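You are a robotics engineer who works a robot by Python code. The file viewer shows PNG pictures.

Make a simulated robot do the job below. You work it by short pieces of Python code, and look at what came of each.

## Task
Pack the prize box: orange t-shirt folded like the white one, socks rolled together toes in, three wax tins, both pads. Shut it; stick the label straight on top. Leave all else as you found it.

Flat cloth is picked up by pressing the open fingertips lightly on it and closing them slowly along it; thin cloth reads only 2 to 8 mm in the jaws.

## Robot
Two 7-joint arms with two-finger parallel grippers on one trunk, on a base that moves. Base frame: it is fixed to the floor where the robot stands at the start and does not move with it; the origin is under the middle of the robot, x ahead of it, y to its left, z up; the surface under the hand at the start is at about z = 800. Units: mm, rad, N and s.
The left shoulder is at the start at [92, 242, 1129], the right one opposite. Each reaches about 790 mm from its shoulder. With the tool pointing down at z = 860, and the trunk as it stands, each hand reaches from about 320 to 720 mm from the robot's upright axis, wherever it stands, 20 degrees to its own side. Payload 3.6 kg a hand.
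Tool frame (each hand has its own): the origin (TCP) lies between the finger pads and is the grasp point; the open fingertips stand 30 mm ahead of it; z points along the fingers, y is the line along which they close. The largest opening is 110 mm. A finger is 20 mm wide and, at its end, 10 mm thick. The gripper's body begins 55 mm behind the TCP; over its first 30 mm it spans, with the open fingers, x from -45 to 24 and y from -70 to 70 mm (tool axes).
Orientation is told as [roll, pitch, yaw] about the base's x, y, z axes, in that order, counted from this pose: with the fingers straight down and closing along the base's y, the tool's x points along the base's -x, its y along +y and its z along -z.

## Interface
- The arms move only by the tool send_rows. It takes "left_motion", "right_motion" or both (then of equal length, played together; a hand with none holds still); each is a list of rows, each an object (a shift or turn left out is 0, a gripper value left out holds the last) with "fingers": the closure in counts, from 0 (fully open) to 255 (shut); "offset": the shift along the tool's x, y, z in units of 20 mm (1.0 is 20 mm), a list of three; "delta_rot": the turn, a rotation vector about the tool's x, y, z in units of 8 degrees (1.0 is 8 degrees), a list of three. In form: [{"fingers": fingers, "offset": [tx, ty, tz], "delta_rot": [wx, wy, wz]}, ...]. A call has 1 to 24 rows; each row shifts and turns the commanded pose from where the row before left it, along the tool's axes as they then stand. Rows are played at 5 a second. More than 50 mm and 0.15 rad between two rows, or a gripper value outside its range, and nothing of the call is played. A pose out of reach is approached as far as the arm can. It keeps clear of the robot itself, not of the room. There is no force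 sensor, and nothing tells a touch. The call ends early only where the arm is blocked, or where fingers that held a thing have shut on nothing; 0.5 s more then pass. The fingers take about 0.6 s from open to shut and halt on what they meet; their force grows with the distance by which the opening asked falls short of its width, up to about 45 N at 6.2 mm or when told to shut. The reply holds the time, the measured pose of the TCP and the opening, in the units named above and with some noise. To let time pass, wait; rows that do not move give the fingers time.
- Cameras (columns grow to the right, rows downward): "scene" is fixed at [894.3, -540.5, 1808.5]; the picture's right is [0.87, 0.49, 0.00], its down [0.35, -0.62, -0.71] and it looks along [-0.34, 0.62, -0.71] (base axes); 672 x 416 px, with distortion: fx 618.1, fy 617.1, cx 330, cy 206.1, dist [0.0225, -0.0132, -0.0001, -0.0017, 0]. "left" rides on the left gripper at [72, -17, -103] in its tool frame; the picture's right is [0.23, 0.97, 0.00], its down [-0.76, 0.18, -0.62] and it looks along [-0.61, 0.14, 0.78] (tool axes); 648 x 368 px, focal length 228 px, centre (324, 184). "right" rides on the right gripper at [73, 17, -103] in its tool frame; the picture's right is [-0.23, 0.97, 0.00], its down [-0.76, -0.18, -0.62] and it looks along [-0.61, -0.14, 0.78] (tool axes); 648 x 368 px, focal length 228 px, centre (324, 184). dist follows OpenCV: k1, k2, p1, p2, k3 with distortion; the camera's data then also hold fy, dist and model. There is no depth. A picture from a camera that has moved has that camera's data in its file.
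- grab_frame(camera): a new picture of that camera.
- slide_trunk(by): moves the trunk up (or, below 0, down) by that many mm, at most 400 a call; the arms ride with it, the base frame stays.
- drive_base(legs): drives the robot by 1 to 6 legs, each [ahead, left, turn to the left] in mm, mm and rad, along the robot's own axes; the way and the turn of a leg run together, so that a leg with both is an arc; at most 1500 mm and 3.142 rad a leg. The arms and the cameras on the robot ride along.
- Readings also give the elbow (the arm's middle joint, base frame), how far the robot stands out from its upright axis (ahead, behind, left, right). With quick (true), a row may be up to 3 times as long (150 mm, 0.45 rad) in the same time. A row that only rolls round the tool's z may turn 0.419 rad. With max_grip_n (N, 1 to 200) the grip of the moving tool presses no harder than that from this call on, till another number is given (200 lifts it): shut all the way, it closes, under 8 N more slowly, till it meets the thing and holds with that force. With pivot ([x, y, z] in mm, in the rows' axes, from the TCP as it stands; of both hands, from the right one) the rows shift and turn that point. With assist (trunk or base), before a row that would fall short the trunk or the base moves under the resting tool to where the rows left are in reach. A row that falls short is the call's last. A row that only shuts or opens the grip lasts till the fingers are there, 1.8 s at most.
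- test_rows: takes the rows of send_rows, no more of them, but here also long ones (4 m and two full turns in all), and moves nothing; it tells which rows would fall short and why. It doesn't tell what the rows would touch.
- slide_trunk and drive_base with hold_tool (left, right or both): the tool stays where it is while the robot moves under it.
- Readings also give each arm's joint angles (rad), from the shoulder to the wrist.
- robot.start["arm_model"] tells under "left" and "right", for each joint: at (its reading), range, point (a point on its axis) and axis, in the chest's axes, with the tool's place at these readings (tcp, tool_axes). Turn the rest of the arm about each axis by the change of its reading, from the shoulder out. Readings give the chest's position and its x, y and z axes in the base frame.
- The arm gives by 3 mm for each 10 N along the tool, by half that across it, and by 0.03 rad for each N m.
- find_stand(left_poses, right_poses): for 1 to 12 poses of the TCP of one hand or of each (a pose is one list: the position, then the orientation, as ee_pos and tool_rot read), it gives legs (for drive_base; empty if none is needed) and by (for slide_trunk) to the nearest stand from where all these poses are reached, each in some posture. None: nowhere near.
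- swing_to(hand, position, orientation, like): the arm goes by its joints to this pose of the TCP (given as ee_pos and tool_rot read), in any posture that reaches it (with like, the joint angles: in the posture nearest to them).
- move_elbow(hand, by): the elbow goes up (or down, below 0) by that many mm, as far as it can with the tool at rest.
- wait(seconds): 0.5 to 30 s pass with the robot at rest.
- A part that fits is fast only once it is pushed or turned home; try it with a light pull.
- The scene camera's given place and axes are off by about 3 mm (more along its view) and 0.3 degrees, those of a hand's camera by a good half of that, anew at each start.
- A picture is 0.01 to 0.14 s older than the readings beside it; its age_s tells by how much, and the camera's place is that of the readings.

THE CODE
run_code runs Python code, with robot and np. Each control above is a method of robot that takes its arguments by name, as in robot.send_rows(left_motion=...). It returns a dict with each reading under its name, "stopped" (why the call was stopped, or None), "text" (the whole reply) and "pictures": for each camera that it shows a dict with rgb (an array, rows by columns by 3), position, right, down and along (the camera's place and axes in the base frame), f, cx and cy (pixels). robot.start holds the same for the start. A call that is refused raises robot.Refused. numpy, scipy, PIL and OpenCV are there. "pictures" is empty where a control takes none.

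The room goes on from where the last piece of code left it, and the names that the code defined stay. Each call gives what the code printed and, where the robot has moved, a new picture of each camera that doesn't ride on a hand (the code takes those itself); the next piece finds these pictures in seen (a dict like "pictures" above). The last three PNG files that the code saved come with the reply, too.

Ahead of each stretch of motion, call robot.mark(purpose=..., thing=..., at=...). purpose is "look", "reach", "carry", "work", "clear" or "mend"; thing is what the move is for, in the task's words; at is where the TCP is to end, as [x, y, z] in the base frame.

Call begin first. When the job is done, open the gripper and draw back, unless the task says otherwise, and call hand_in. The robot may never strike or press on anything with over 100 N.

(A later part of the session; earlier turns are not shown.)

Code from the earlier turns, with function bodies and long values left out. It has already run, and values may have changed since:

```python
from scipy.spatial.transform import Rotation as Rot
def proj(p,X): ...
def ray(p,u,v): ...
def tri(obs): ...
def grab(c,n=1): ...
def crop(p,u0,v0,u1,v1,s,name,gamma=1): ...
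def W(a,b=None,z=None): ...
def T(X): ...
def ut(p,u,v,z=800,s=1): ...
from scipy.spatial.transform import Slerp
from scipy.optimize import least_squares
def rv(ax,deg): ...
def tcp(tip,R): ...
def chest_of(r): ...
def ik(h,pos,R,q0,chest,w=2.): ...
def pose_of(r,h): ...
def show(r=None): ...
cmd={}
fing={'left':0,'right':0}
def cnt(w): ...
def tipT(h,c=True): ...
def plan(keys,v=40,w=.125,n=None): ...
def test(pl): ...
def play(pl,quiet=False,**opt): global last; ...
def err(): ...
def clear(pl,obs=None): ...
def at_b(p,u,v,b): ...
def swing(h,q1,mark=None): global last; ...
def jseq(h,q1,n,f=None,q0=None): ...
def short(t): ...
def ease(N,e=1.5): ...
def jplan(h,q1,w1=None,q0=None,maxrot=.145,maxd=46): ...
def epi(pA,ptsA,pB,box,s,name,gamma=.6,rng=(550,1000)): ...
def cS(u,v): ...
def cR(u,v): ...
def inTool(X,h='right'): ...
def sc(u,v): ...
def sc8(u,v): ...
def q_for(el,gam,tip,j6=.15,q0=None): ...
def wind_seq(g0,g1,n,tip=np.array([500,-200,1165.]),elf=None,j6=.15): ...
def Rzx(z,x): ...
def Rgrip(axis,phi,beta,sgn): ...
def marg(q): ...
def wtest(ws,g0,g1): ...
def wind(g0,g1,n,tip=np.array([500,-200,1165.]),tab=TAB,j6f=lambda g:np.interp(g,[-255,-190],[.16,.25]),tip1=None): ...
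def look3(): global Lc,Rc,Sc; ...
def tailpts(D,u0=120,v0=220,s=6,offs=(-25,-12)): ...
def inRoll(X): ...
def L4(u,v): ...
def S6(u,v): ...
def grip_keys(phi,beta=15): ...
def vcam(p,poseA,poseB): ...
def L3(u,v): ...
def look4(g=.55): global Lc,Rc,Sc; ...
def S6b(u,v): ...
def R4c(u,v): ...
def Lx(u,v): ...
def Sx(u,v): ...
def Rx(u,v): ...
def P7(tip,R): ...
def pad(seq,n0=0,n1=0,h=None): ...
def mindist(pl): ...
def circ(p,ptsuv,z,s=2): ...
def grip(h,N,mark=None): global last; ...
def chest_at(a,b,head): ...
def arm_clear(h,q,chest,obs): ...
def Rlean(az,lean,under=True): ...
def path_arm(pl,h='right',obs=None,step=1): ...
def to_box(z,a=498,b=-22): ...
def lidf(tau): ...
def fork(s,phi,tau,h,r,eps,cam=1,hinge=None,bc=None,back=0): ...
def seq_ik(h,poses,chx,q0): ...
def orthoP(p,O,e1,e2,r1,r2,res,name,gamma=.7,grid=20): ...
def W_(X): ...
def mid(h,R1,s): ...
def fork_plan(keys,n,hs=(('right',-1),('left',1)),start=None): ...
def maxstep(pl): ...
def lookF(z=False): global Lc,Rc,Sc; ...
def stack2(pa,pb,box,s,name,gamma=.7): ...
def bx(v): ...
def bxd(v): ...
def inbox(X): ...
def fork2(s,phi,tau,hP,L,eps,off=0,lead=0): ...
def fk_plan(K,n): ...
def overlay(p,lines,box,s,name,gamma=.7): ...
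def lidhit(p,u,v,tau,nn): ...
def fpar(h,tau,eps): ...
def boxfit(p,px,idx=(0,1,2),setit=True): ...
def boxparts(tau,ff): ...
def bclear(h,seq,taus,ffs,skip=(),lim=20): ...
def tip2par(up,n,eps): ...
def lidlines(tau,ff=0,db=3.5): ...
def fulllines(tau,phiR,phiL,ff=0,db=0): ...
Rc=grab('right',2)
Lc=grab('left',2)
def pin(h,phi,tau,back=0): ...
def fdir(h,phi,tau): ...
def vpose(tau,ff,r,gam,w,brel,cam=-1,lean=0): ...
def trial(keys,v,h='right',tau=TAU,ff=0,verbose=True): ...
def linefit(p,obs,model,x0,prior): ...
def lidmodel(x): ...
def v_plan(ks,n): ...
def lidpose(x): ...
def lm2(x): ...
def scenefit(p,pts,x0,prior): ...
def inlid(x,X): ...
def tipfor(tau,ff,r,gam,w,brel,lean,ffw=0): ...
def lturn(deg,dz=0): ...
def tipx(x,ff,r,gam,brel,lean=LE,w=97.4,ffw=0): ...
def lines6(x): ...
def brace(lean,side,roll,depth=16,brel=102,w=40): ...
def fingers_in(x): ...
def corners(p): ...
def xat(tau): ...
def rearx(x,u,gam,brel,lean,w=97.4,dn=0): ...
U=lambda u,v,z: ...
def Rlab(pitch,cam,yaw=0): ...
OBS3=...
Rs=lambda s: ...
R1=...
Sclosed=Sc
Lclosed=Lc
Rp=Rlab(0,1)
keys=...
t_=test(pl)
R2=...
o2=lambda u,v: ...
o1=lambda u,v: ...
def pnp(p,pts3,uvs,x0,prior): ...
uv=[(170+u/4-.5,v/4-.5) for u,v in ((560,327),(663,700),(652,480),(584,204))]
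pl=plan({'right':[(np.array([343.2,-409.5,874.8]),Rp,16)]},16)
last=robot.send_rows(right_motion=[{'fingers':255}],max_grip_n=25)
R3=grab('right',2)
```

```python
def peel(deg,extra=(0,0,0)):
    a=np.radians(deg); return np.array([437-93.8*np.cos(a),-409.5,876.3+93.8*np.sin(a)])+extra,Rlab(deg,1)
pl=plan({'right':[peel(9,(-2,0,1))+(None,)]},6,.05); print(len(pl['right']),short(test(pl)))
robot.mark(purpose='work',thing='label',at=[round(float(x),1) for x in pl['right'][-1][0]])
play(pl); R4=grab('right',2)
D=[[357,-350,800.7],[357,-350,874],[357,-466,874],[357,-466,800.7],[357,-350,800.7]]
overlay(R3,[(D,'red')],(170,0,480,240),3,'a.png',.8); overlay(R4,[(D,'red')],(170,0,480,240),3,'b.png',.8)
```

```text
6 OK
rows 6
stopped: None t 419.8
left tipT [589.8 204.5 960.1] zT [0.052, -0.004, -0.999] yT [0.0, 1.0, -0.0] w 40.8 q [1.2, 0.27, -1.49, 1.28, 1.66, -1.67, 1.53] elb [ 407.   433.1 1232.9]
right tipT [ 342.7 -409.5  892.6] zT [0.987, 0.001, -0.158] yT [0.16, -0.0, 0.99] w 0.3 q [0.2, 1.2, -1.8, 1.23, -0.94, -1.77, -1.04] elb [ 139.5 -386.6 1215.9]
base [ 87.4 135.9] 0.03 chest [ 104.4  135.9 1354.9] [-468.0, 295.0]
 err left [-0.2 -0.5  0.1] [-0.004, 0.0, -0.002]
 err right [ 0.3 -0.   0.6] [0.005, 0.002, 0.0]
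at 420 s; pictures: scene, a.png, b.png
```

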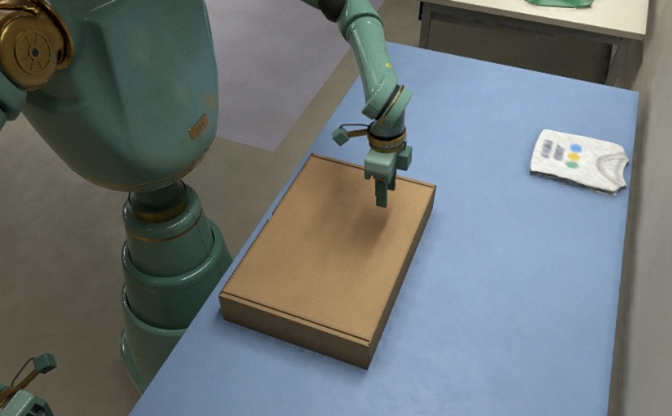

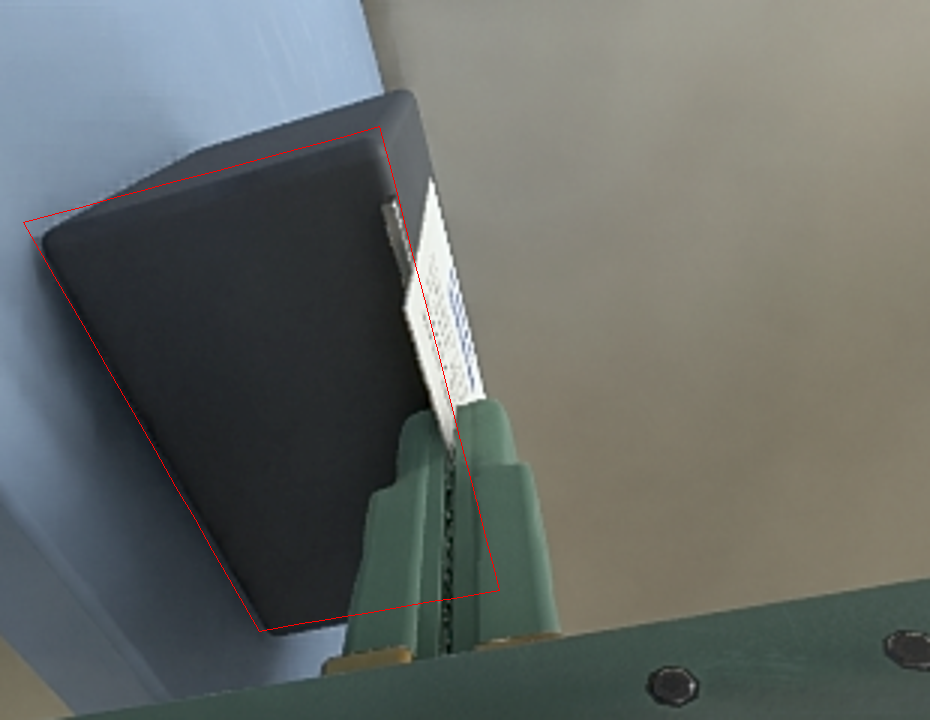

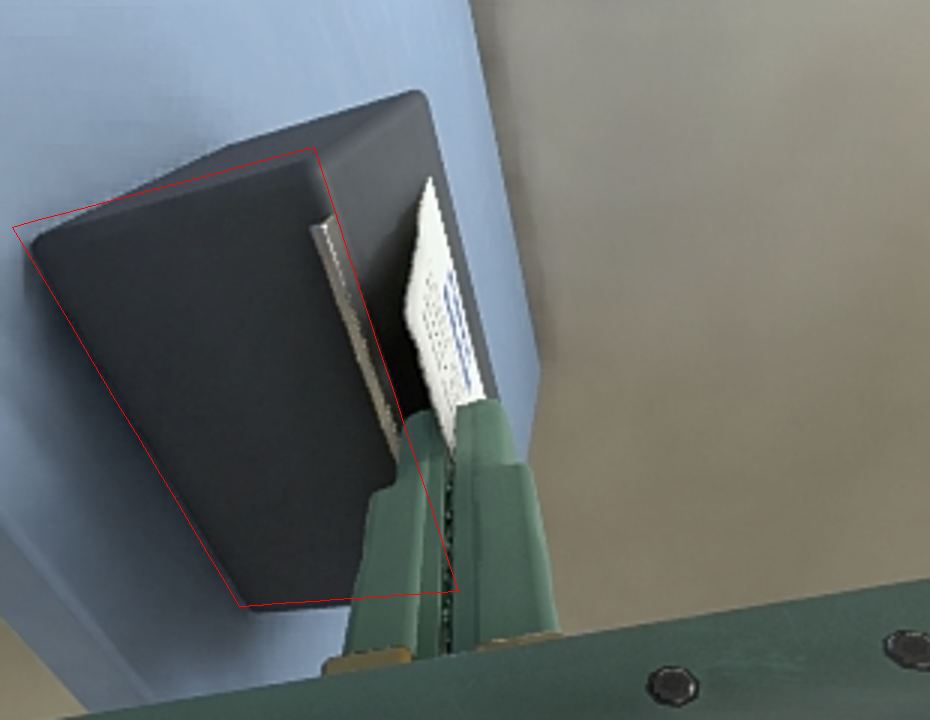

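```python
pl=plan({'right':[peel(18,(-3,0,6))+(None,),(np.array([345,-385,965.]),Rlab(20,1),None)]},[10,22],.08); print(len(pl['right']),short(test(pl)))
robot.mark(purpose='carry',thing='label',at=[round(float(x),1) for x in pl['right'][-1][0]])
play(pl); R5=grab('right',2); Sc=grab('scene',3)
def lablines(h='right',L=114,ov=20):
    p,R_=pose_of(last,h); return [([T(p+R_@np.array([x,0,30-ov+z])) for x,z in ((38,0),(38,L),(-38,L),(-38,0),(38,0))],'red')]
overlay(R5,lablines(),(170,0,480,240),4,'R.png',.8)
```

```text
7 OK
rows 7
stopped: None t 421.6
left tipT [589.8 204.5 960. ] zT [0.052, -0.004, -0.999] yT [0.0, 1.0, -0.0] w 40.8 q [1.2, 0.27, -1.49, 1.28, 1.66, -1.67, 1.53] elb [ 407.   433.1 1232.9]
right tipT [ 344.9 -384.8  965.6] zT [0.939, 0.002, -0.344] yT [0.34, -0.0, 0.94] w 0.3 q [0.35, 1.58, -1.84, 1.8, -1.09, -1.4, -1.4] elb [ 124.8 -417.9 1329. ]
base [ 87.4 135.9] 0.03 chest [ 104.3  136.  1354.9] [-468.0, 295.0]
 err left [-0.2 -0.5  0. ] [-0.004, 0.0, -0.002]
 err right [-0.1  0.2  0.6] [0.002, 0.002, 0.001]
at 422 s; pictures: scene, R.png
```

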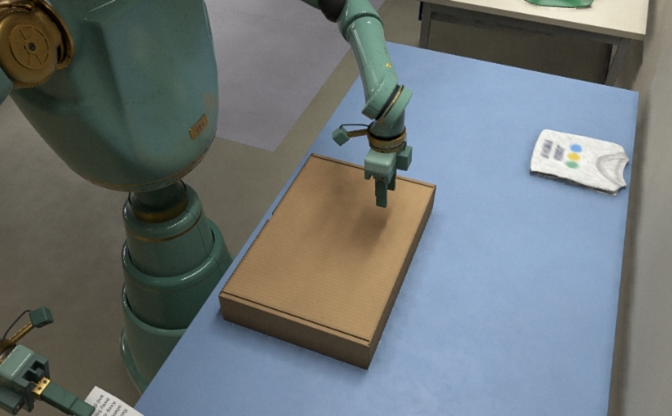

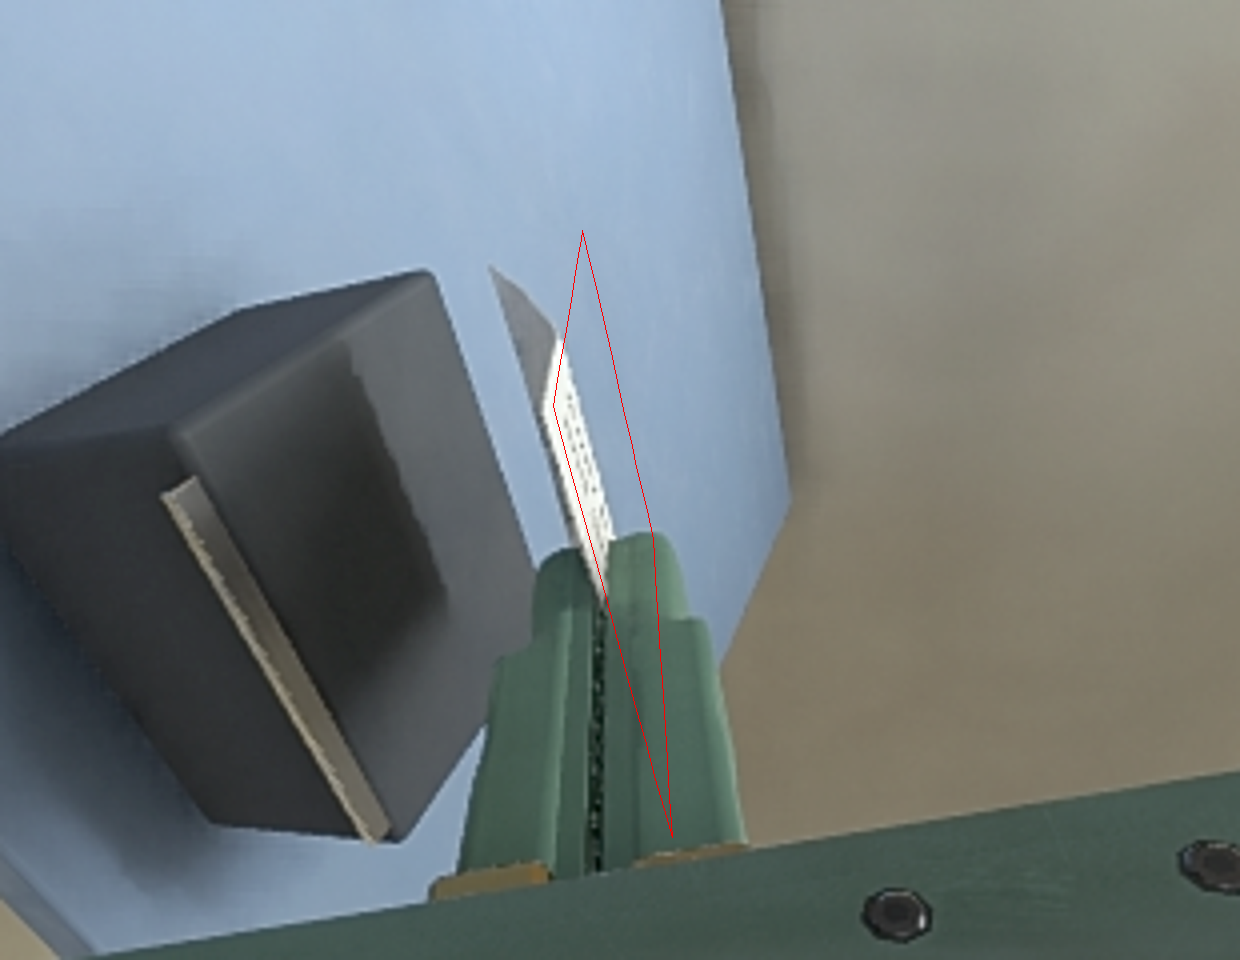

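```python
def intool(p,u,v,xx=38,h='right'):
    P_,R_=pose_of(last,h); d=ray(p,u,v); o=R_.T@(p['position']-P_); d=R_.T@d; t=(xx-o[0])/d[0]; X=o+t*d; return X-[0,0,30]
for u,v in ((488,263),(520,296),(556,335),(543,410)): 
    X=intool(R5,170+u/4-.5,v/4-.5); a=np.radians(20); print(X.round(1),'level frame: ahead',round(X[2]*np.cos(a)+X[1]*np.sin(a),1),'up',round(-X[2]*np.sin(a)+X[1]*np.cos(a),1))
E=np.array([ut(Lclosed,u/2-.5,v/2-.5,876.5) for u,v in ((56,199),(876,366),(0,120),(1155,0))]); print(E.round(1))
boxfit(Sclosed,[(205+19.3,275+44.6),(345+22.3,325+44.6),(405+30.6,165+20.3)],setit=False)
corners(Sclosed)
```

```text
[ 38.  -20.9  85.1] level frame: ahead 72.8 up -48.7
[ 38.  -10.1  45.2] level frame: ahead 39.0 up -24.9
[38.  -1.5 12.6] level frame: ahead 11.3 up -5.7
[ 38.   -1.3 -20.5] level frame: ahead -19.7 up 5.8
[[656.7 -71.3 876.5]
 [658.9 361.8 876.5]
 [622.5 -73.9 876.5]
 [479.6 363.7 876.5]]
scene hinge [658.9 144.1] psi 0.5 res [[-0.3, -0.0], [0.3, -0.4], [-0.0, 0.4]]
at 422 s; pictures: b.png
```

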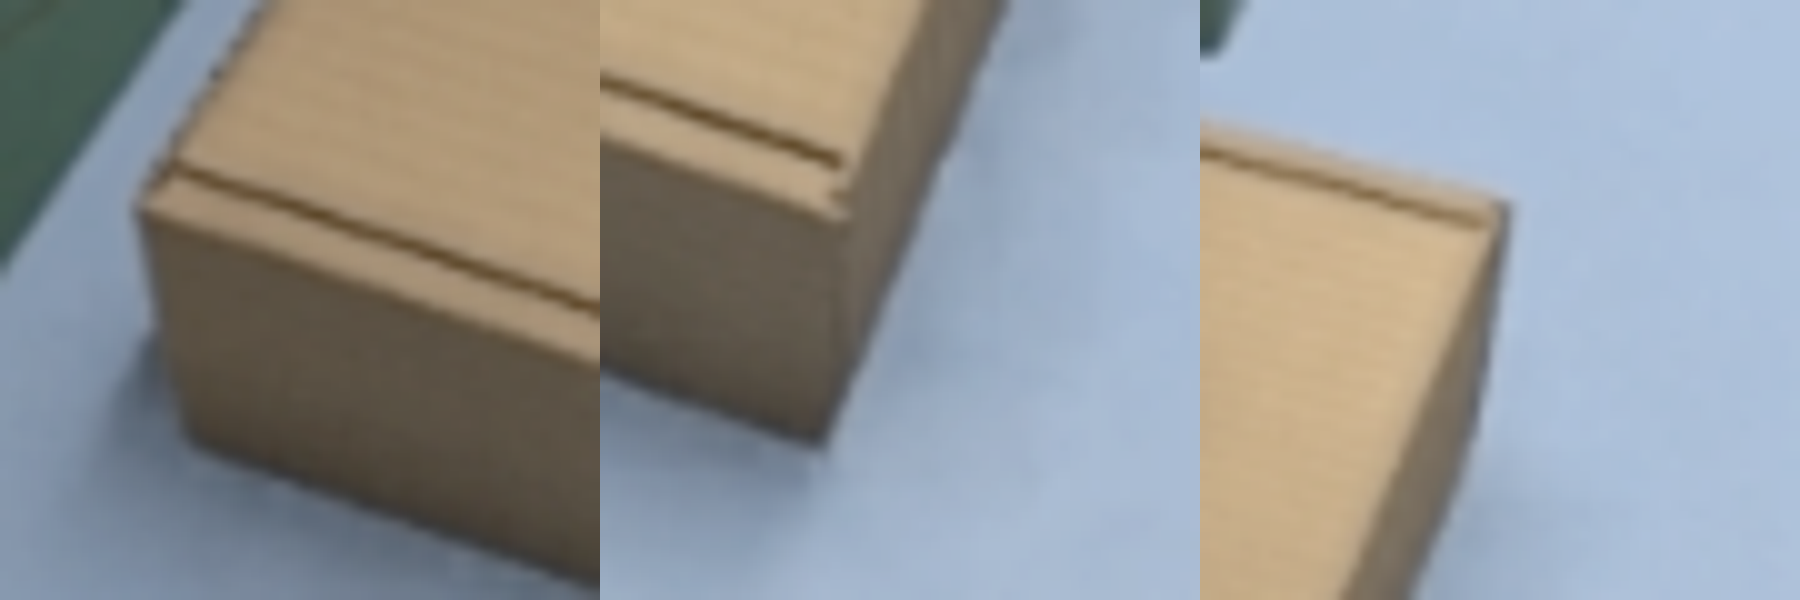

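```python
keys={'right':[(np.array([400,-200,975.]),Rlab(21,1),None),(np.array([475,40,962.]),Rlab(22,1),None),(np.array([496,143,950.]),Rlab(22,1,.2),None)]}
pl=plan(keys,40,.1); t_=test(pl); print(len(pl['right']),short(t_)); clear(pl,OBS3); print(path_arm(pl,'right',list(OBS3.values()),3))
print(mindist({'right':pl['right'],'left':[cmd['left']+(cnt(40),)]*len(pl['right'])}))
full=plan({'right':keys['right']+[(np.array([479,143,894.]),Rlab(35,1),None),(np.array([440,143,925.]),Rlab(35,1),None)]},45,.14); print(short(test(full))); clear(full,OBS3)
```

```text
16 OK
 clear right {}
[119, 135, 133, 95, 84, 74]
(61, 15)
OK
 clear right {'fing-box': (6, 17), 'body-box': (5, 17)}
at 422 s; pictures: scene
```

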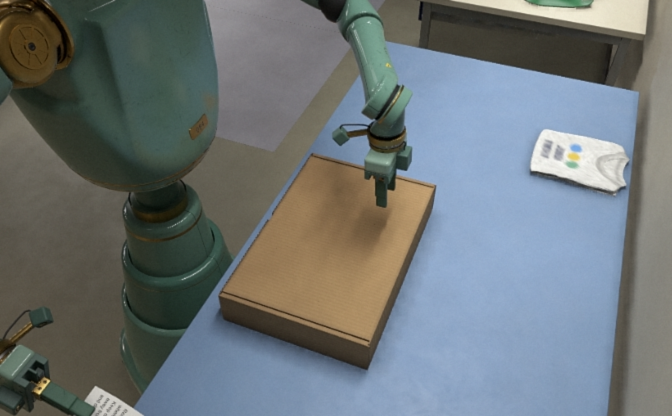

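```python
robot.mark(purpose='carry',thing='label',at=[round(float(x),1) for x in pl['right'][-1][0]])
play(pl); lookF()
crop(Sc,260,170,400,280,9,'S.png',.9)
crop(Rc,170,0,480,240,4,'R.png',.8)
```

```text
rows 16
stopped: None t 425.3
left tipT [589.4 204.4 959.6] zT [0.052, -0.004, -0.999] yT [0.0, 1.0, -0.0] w 40.8 q [1.2, 0.27, -1.5, 1.28, 1.66, -1.67, 1.53] elb [ 407.1  433.  1231.9]
right tipT [496.8 143.4 950.8] zT [0.928, -0.0, -0.373] yT [0.37, 0.0, 0.93] w 0.3 q [0.51, 0.21, -1.56, 1.7, -0.15, -1.82, -2.53] elb [ 264.9 -140.7 1077.1]
base [ 87.4 135.9] 0.03 chest [ 104.5  136.  1354.9] [-468.0, 295.0]
 err left [-0.6 -0.6 -0.4] [-0.004, 0.0, -0.002]
 err right [0.8 0.4 0.8] [-0.002, -0.002, -0.003]
at 425 s; pictures: scene, L.png, S.png, R.png
```

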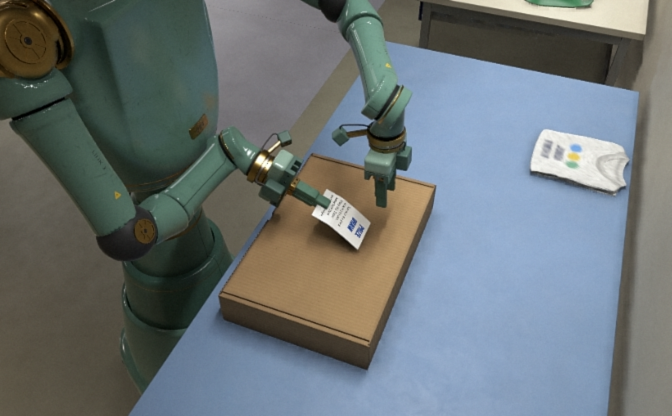

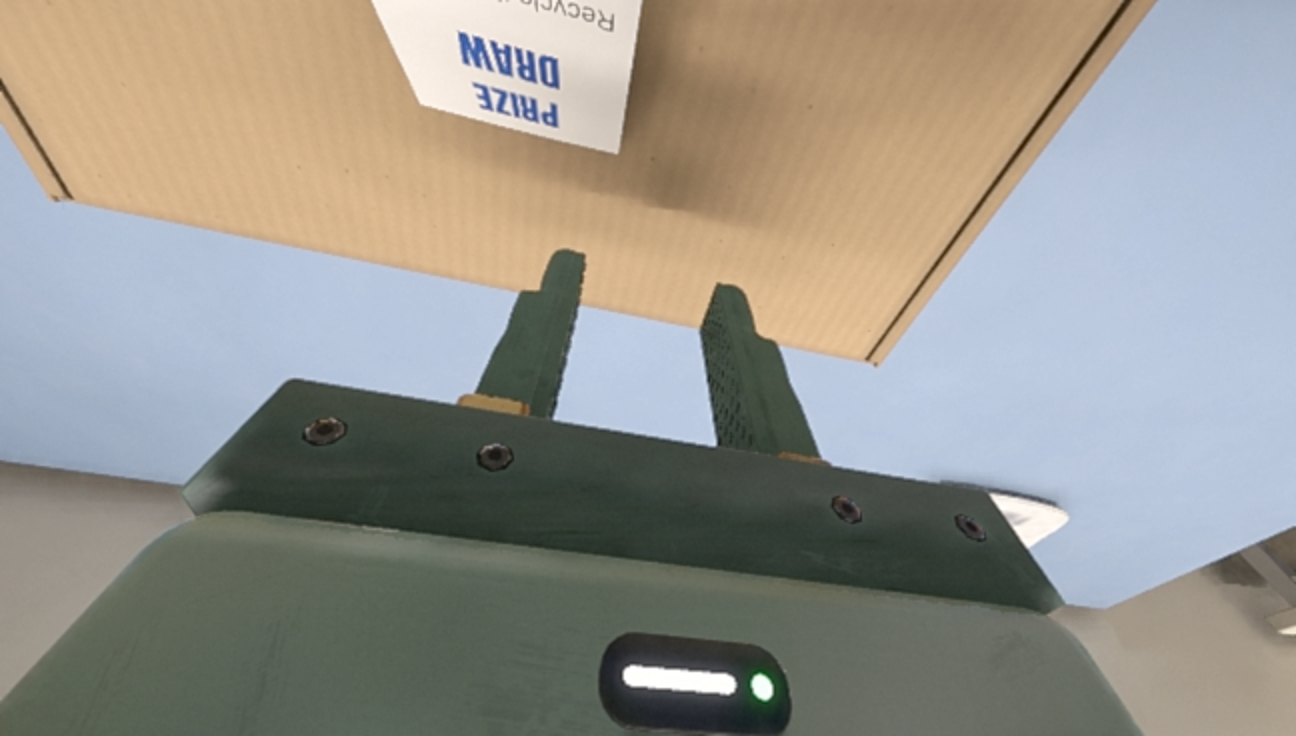

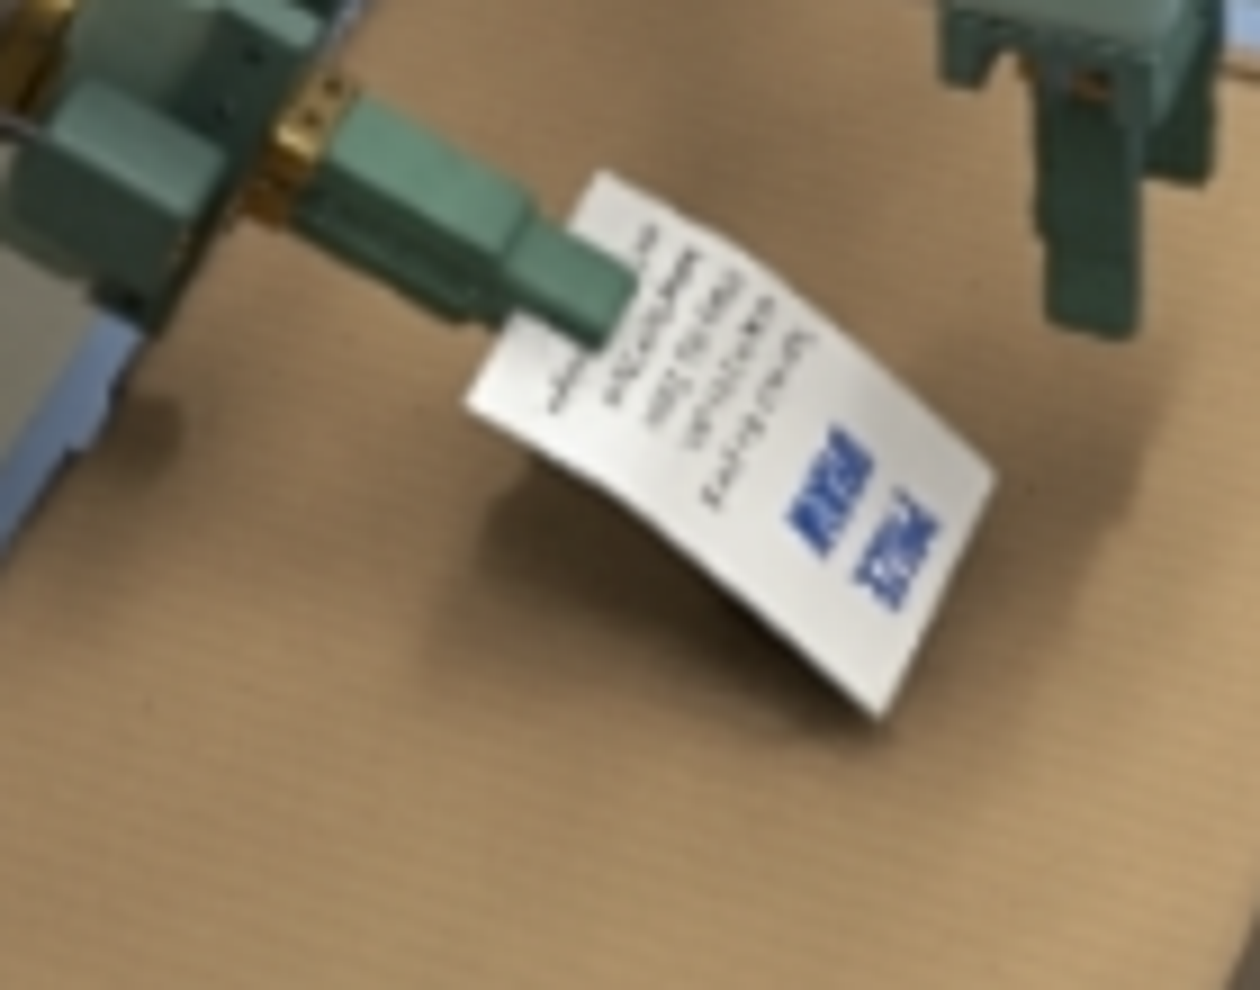

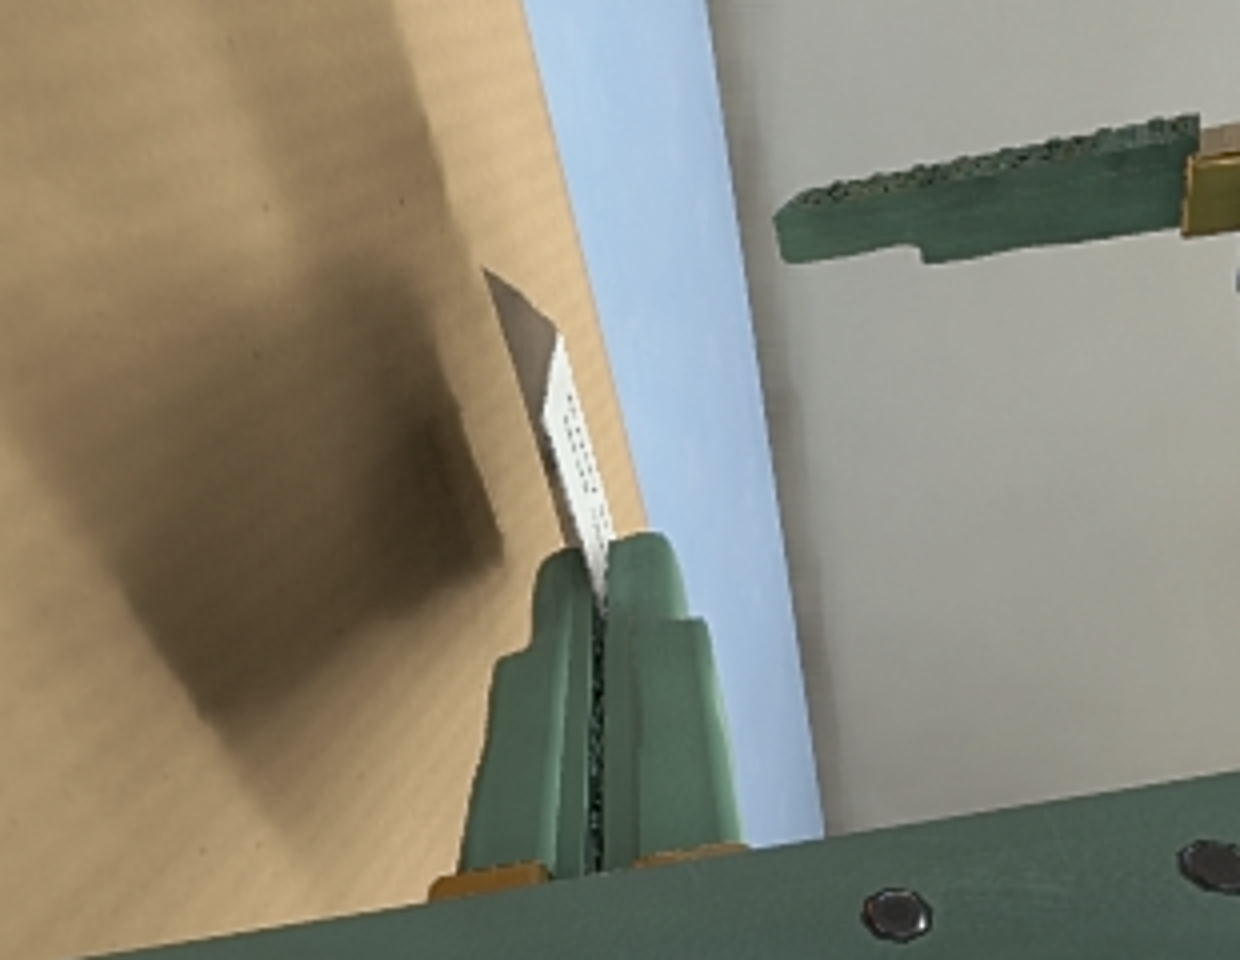

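```python
oS=lambda u,v:(Sc,260+u/9-.5,170+v/9-.5,1); oL=lambda u,v:(Lc,u/2-.5,v/2-.5,1); oR=lambda u,v:(Rc,170+u/4-.5,v/4-.5,1)
for nm,obs in (('far left S+L',[oS(998,475),oL(618,154)]),('far right S+L',[oS(878,722),oL(420,104)]),('far left R+L',[oR(482,265),oL(618,154)]),('far left R+S',[oR(482,265),oS(998,475)])):
    X,r=tri(obs); print(nm,T(X).round(1),r.round(1))
for z in (892,897,902):
    A=ut(Lc,618/2-.5,154/2-.5,z); B=ut(Lc,420/2-.5,104/2-.5,z); C=ut(Sc,260+998/9-.5,170+475/9-.5,z); D_=ut(Sc,260+878/9-.5,170+722/9-.5,z)
    print(z,'L',A.round(1),B.round(1),round(np.linalg.norm(A-B),1),round(-np.degrees(np.arctan2(A[0]-B[0],A[1]-B[1])),2),'S',C.round(1),D_.round(1),round(-np.degrees(np.arctan2(C[0]-D_[0],C[1]-D_[1])),2))
A=ut(Sc,260+603/9-.5,170+168/9-.5,957); B=ut(Sc,260+463/9-.5,170+405/9-.5,957); print('near',A.round(1),B.round(1),round(-np.degrees(np.arctan2(A[0]-B[0],A[1]-B[1])),2))
A=ut(Lc,875/2-.5,366/2-.5,875); B=ut(Lc,56/2-.5,202/2-.5,875); print('box L',A.round(1),B.round(1),round(-np.degrees(np.arctan2(A[0]-B[0],A[1]-B[1])),2))
A=ut(Lc,868/2-.5,360/2-.5,875); B=ut(Lc,1130/2-.5,0,875); print('box L side',A.round(1),B.round(1),round(np.degrees(np.arctan2(A[1]-B[1],A[0]-B[0])),2))
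```

```text
far left S+L [570.2 186.4 893.8] [0.4 1.3]
far right S+L [570.4 109.  891.6] [0.4 1.2]
far left R+L [567.2 183.7 899. ] [3. 3.]
far left R+S [571.3 181.9 897.3] [2.  0.8]
892 L [569.9 185.9 892. ] [569.6 108.9 892. ] 77.0 -0.22 S [570.4 188.7 892. ] [571.2 109.1 892. ] 0.56
897 L [568.4 185.9 897. ] [568.1 110.9 897. ] 75.0 -0.22 S [571.8 184.1 897. ] [572.6 105.  897. ] 0.56
902 L [566.9 186.  902. ] [566.6 112.9 902. ] 73.1 -0.22 S [573.2 179.6 902. ] [573.9 100.9 902. ] 0.56
near [475.3 185.  957. ] [475.9 105.7 957. ] 0.42
box L [659.3 361.8 875. ] [658.6 -73.4 875. ] -0.1
box L side [656.  355.1 875. ] [481.4 356.  875. ] -0.3
at 425 s; pictures: none, as the robot has not moved
```

```python
ZL=878.7-0.8; AF=572.3-0.8; Bc=139.8
kR=[(np.array([AF-75.5,Bc,ZL+54.6]),Rlab(22,1,.2),None),(np.array([AF-84.2,Bc,ZL+42]),Rlab(24,1,.2),None),(np.array([AF-89.5,Bc,ZL+28]),Rlab(30,1,.2),None),(np.array([AF-91.7,Bc,ZL+16.5]),Rlab(36,1,.2),None)]
def Rwipe(lean): return Rzx([np.sin(np.radians(lean)),0,-np.cos(np.radians(lean))],[-1,0,0])
pR_=plan({'right':kR},[9,7,7,6],.06); print(len(pR_['right']),short(test(pR_))); clear(pR_,OBS3)
for lean in (-8,-12,-15):
    for a_ in (555,):
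        tp=np.array([a_,144,878.]); print(lean,mindist({'right':[pR_['right'][-1]],'left':[(tcp(tp,Rwipe(lean)),Rwipe(lean),cnt(2))]}), ik('left',tcp(tp,Rwipe(lean)),Rwipe(lean),np.array(last['left_joint angles']),chest_of(last),w=.5))
print(mindist({'right':pR_['right'],'left':[cmd['left']+(cnt(40),)]*len(pR_['right'])}))
```

```text
11 OK
 clear right {'fing-box': (6, 10), 'body-box': (8, 8)}
-8 (31, 0) (array([ 1.1, -0.1, -1.5,  0.8,  1.7, -1.6,  1.3]), np.float64(0.003235978927142987))
-12 (41, 0) (array([ 1.1, -0.1, -1.4,  0.6,  1.8, -1.7,  1.2]), np.float64(0.0066940909774436935))
-15 (49, 0) (array([ 1.1, -0.3, -1.4,  0.3,  1.8, -1.7,  1.1]), np.float64(0.03595332093897178))
(63, 0)
at 425 s; pictures: scene
```

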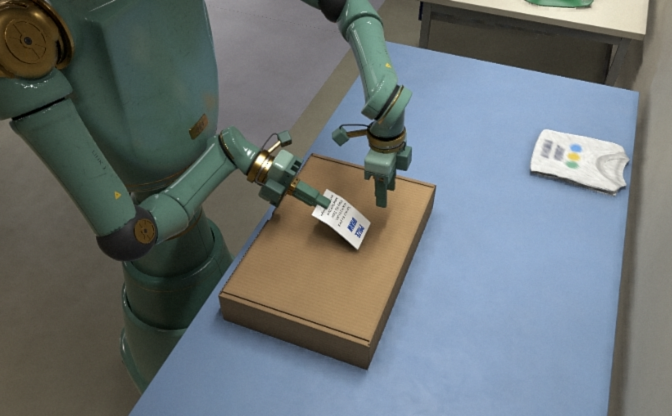

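```python
robot.mark(purpose='carry',thing='label',at=[round(float(x),1) for x in pR_['right'][-1][0]])
play(pR_); lookF()
crop(Sc,260,170,400,280,9,'S.png',.9)
crop(Rc,170,0,480,240,4,'R.png',.8)
```

```text
rows 11
stopped: None t 427.7
left tipT [589.6 204.7 959.8] zT [0.052, -0.004, -0.999] yT [0.0, 1.0, -0.0] w 40.8 q [1.2, 0.27, -1.5, 1.28, 1.66, -1.67, 1.53] elb [ 407.1  433.  1231.9]
right tipT [480.4 140.2 894.9] zT [0.808, 0.006, -0.589] yT [0.59, 0.0, 0.81] w 0.3 q [0.49, 0.22, -1.52, 1.67, 0.04, -1.73, -2.61] elb [ 260.6 -143.2 1074.9]
base [ 87.4 135.9] 0.03 chest [ 104.7  136.3 1354.9] [-468.0, 295.0]
 err left [-0.4 -0.3 -0.2] [-0.004, 0.0, -0.002]
 err right [0.6 0.4 0.5] [0.002, 0.001, 0.002]
at 428 s; pictures: scene, L.png, S.png, R.png
```

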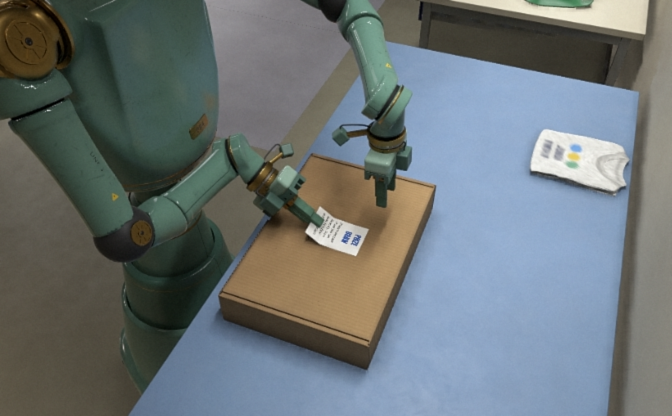

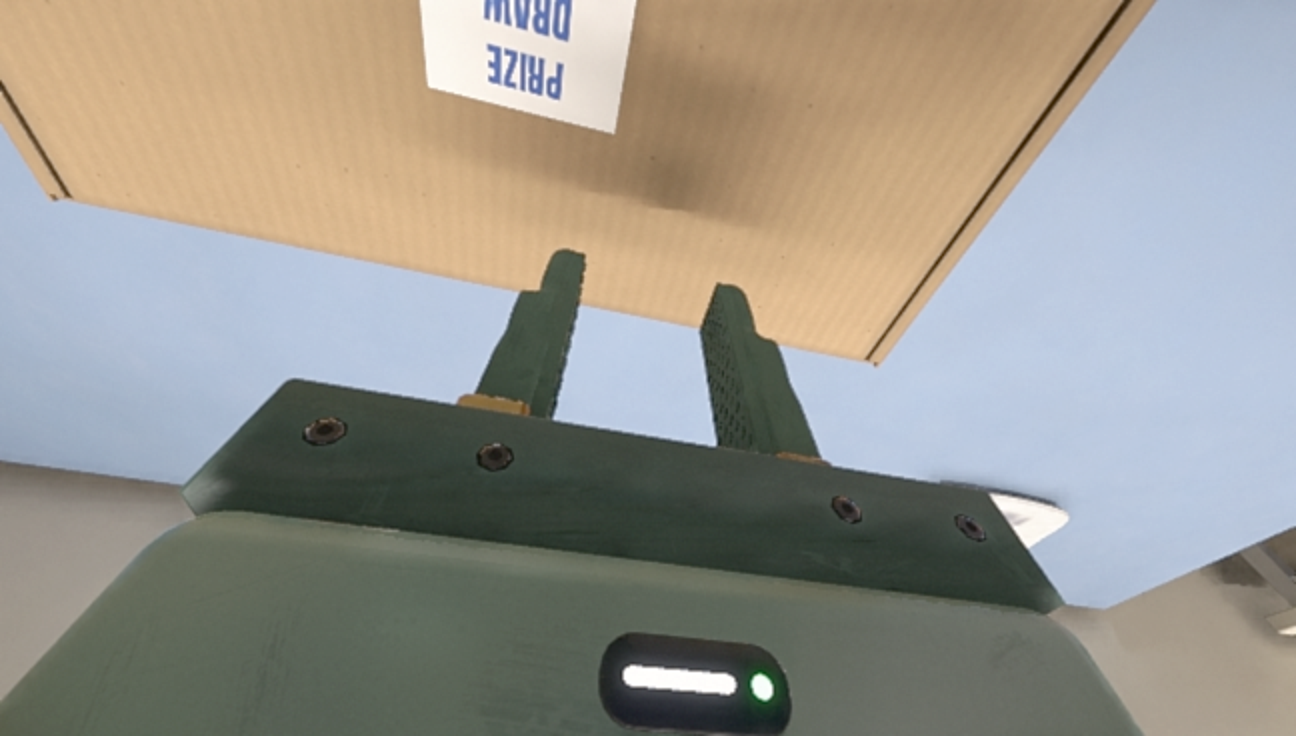

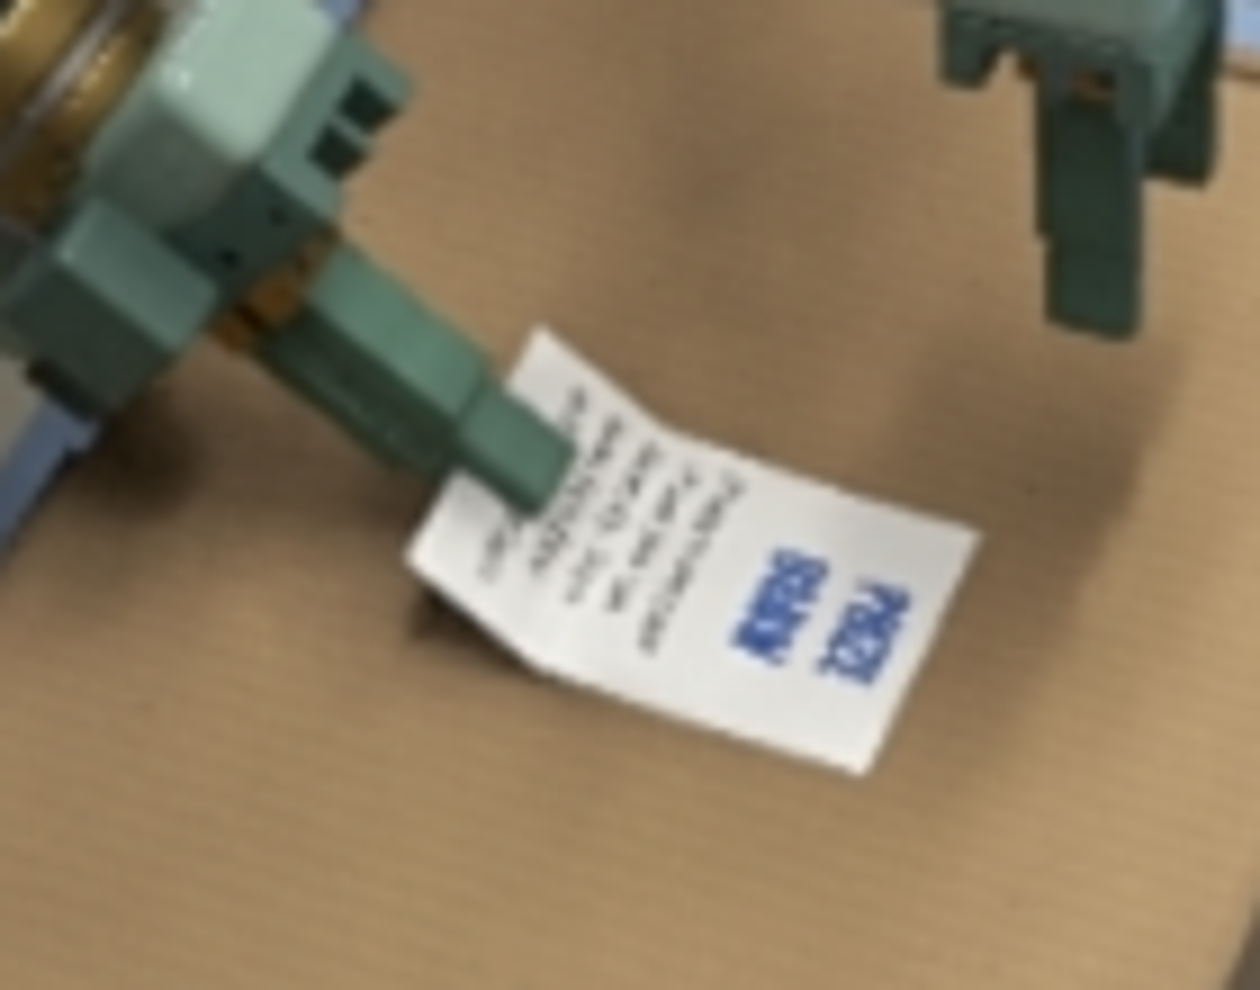

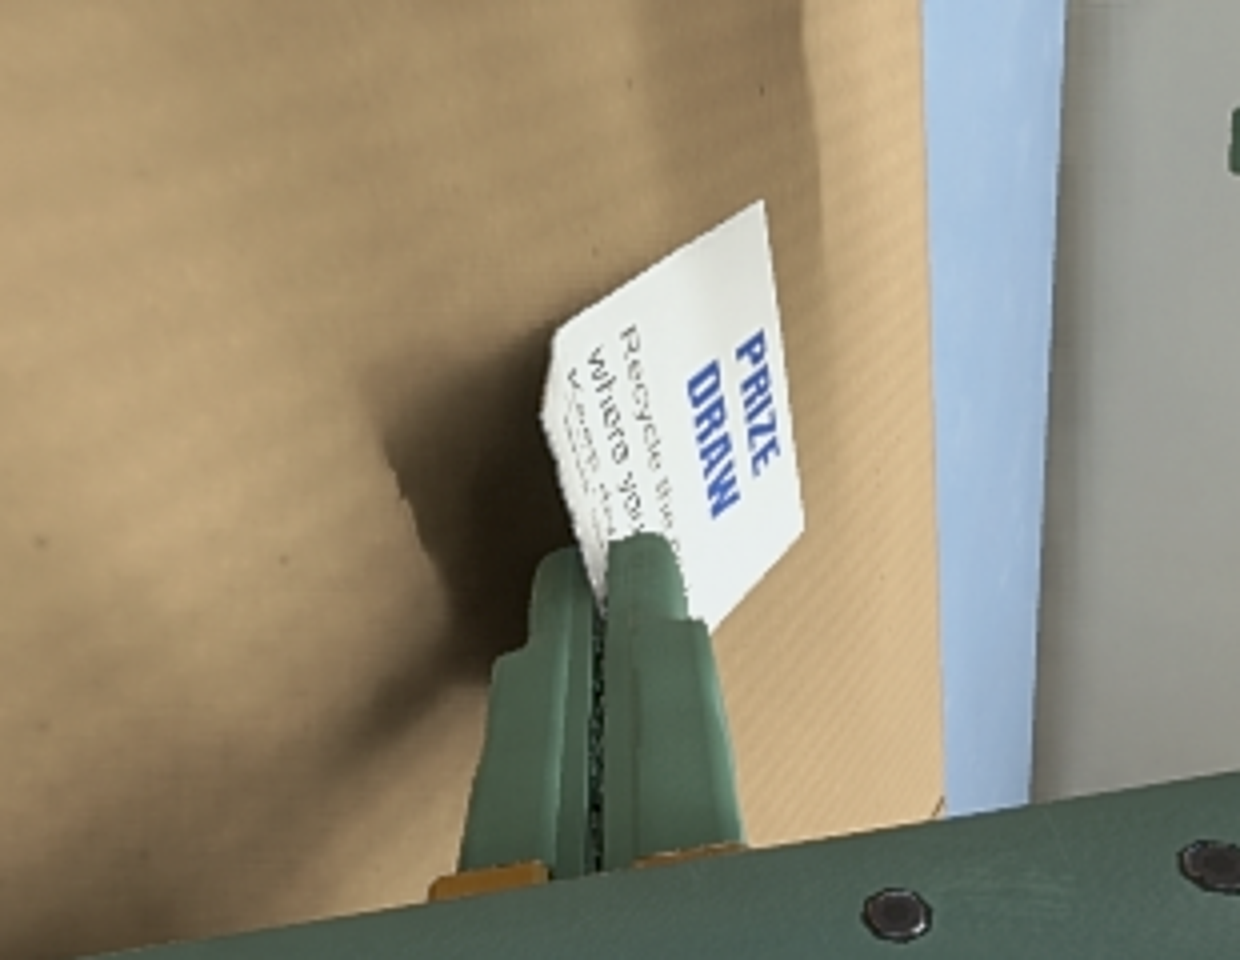

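```python
A=ut(Lc,614/2-.5,134/2-.5,877); B=ut(Lc,428/2-.5,86/2-.5,877); C=ut(Lc,636/2-.5,0,877); D_=ut(Lc,419/2-.5,0,877)
print(A.round(1),B.round(1),np.linalg.norm(A-B).round(1),'edge',round(-np.degrees(np.arctan2(A[0]-B[0],A[1]-B[1])),2),'sides',round(np.degrees(np.arctan2(A[1]-C[1],A[0]-C[0])),2),round(np.degrees(np.arctan2(B[1]-D_[1],B[0]-D_[0])),2))
LB=(A[1]+B[1])/2; LA=(A[0]+B[0])/2
keys={'left':[(np.array([LA-14,LB+8,912.]),Rwipe(-7),12),(np.array([LA-16,LB,886.]),Rwipe(-8),12),(np.array([LA-16,LB,875.7]),Rwipe(-8),12)]}
pl=plan(keys,[30,16,6],.1); t_=test(pl); print(len(pl['left']),short(t_),mindist({'left':pl['left'],'right':[cmd['right']+(255,)]*len(pl['left'])}))
if 'every row is in reach' in t_:
    robot.mark(purpose='work',thing='label',at=[round(float(x),1) for x in pl['left'][-1][0]])
    play(pl); lookF(); crop(Rc,170,0,480,240,4,'R.png',.8)
```

```text
[567.1 182.8 877. ] [566.9 106.9 877. ] 76.0 edge -0.18 sides 0.06 1.87
8 OK (26, 7)
rows 8
stopped: None t 429.6
left tipT [550.9 144.7 879.1] zT [-0.141, -0.0, -0.99] yT [-0.0, 1.0, 0.0] w 12.2 q [1.07, -0.04, -1.5, 0.8, 1.7, -1.62, 1.35] elb [ 391.7  338.4 1196. ]
right tipT [480.5 139.8 895.1] zT [0.81, 0.001, -0.587] yT [0.59, 0.01, 0.81] w 0.3 q [0.49, 0.21, -1.52, 1.66, 0.04, -1.73, -2.61] elb [ 260.8 -142.4 1074.9]
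base [ 87.4 135.9] 0.03 chest [ 103.6  136.4 1355. ] [-468.0, 295.0]
 err left [-0.1 -0.2  3.4] [-0.0, 0.001, 0.001]
 err right [0.7 0.  0.7] [-0.005, -0.002, 0.002]
at 430 s; pictures: scene, L.png, R.png
```

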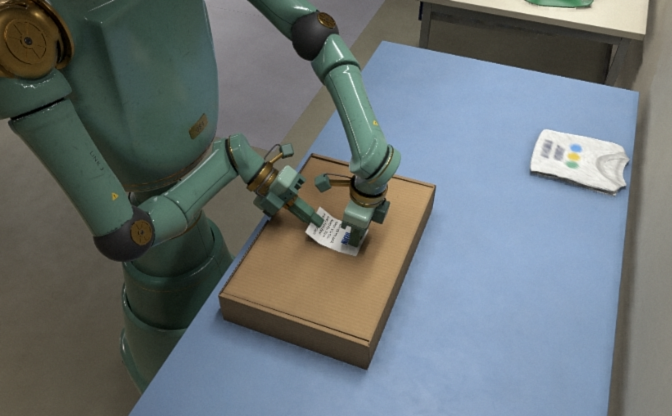

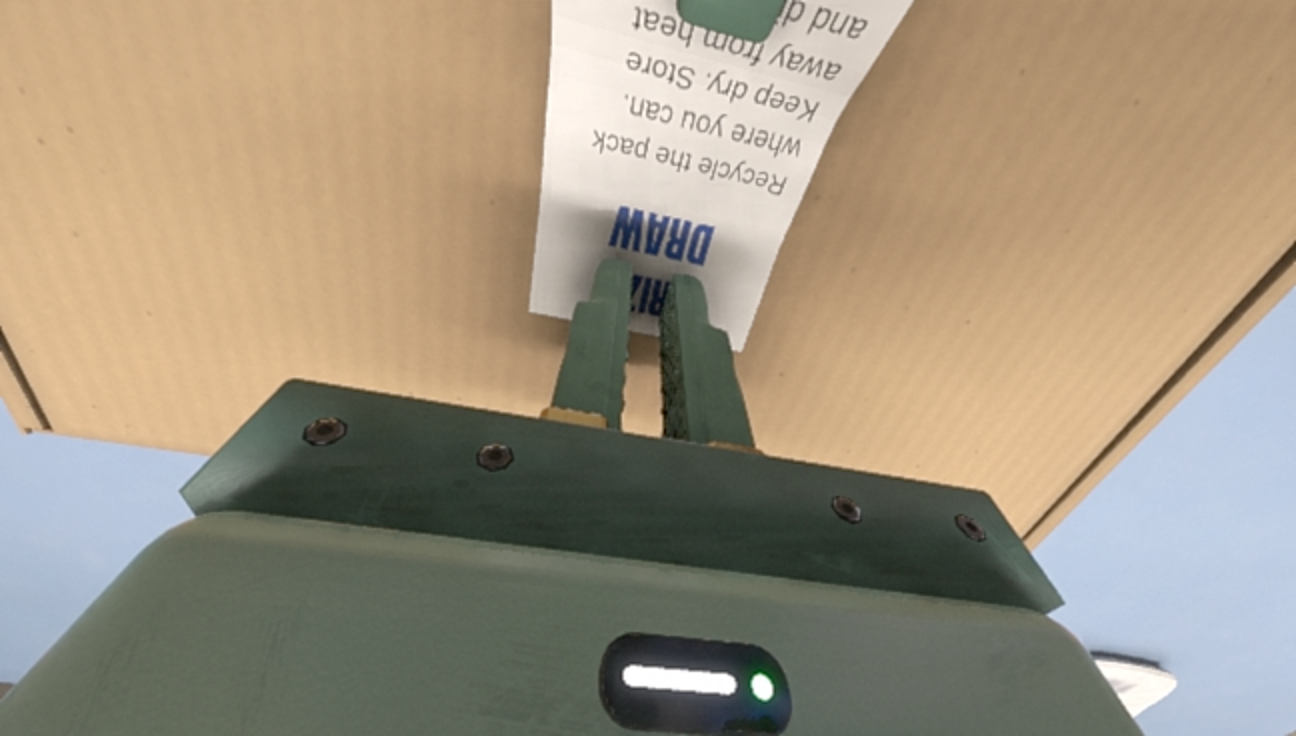

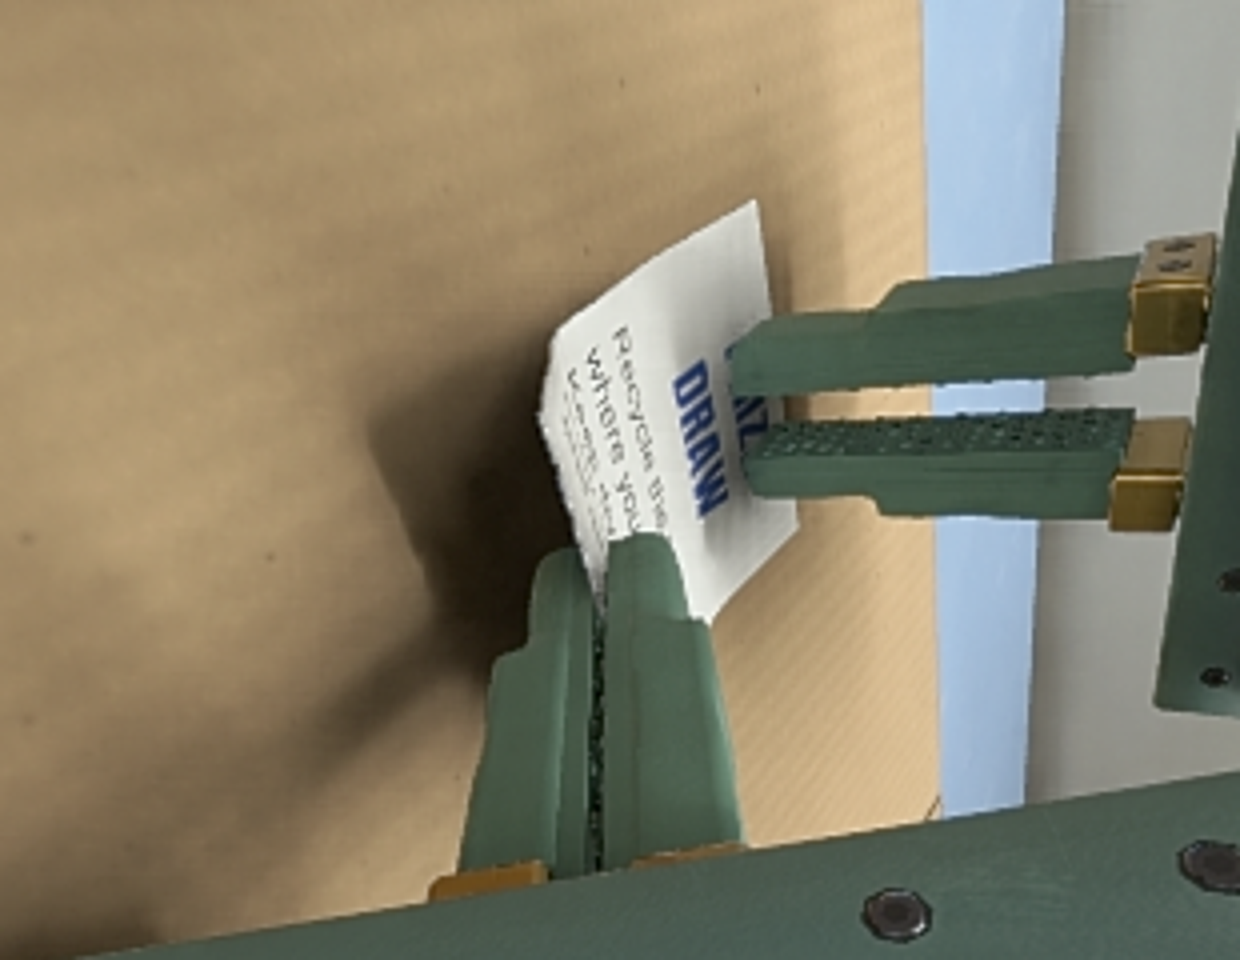

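```python
h='right'; t0=tipT(h); R0_=cmd[h][1]; z0=T(R0_[:,2]); y0=T(R0_[:,1])
keys={h:[(t0-4*z0+2.5*y0,R0_,10),(t0-36*z0+2.5*y0,R0_,12),(np.array([425,60,950.]),Rlab(38,1,5),40),(np.array([410,-110,985.]),Rlab(42,1,10),80)]}
pl=plan(keys,[5,14,40,45],.1); t_=test(pl); print(len(pl[h]),short(t_)); clear(pl,OBS3); print(mindist({'right':pl[h],'left':[cmd['left']+(cnt(12),)]*len(pl[h])}))
for p,R_,f in pl[h][:7]: print((T(p+30*R_[:,2])-t0).round(1),round(110*(1-f/255),1))
if 'every row is in reach' in t_:
    robot.mark(purpose='clear',thing='label',at=[round(float(x),1) for x in pl[h][-1][0]])
    play(pl); lookF(); crop(Sc,260,170,400,280,9,'S.png',.9)
```

```text
Traceback (most recent call last):
  File "code253", line 3, in <module>
    pl=plan(keys,[5,14,40,45],.1); t_=test(pl); print(len(pl[h]),short(t_)); clear(pl,OBS3); print(mindist({'right':pl[h],'left':[cmd['left']+(cnt(12),)]*len(pl[h])}))
                                                                 ~~~~~^^^^
  File "code89", line 4, in short
    m=re.search(r'\(row (\d+): ([^;]*); short by ([\d.]+) mm and ([\d.]+) rad',t)
      ^^^^^^^^^
AttributeError: 'numpy.float64' object has no attribute 'search'
at 430 s; pictures: scene
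```

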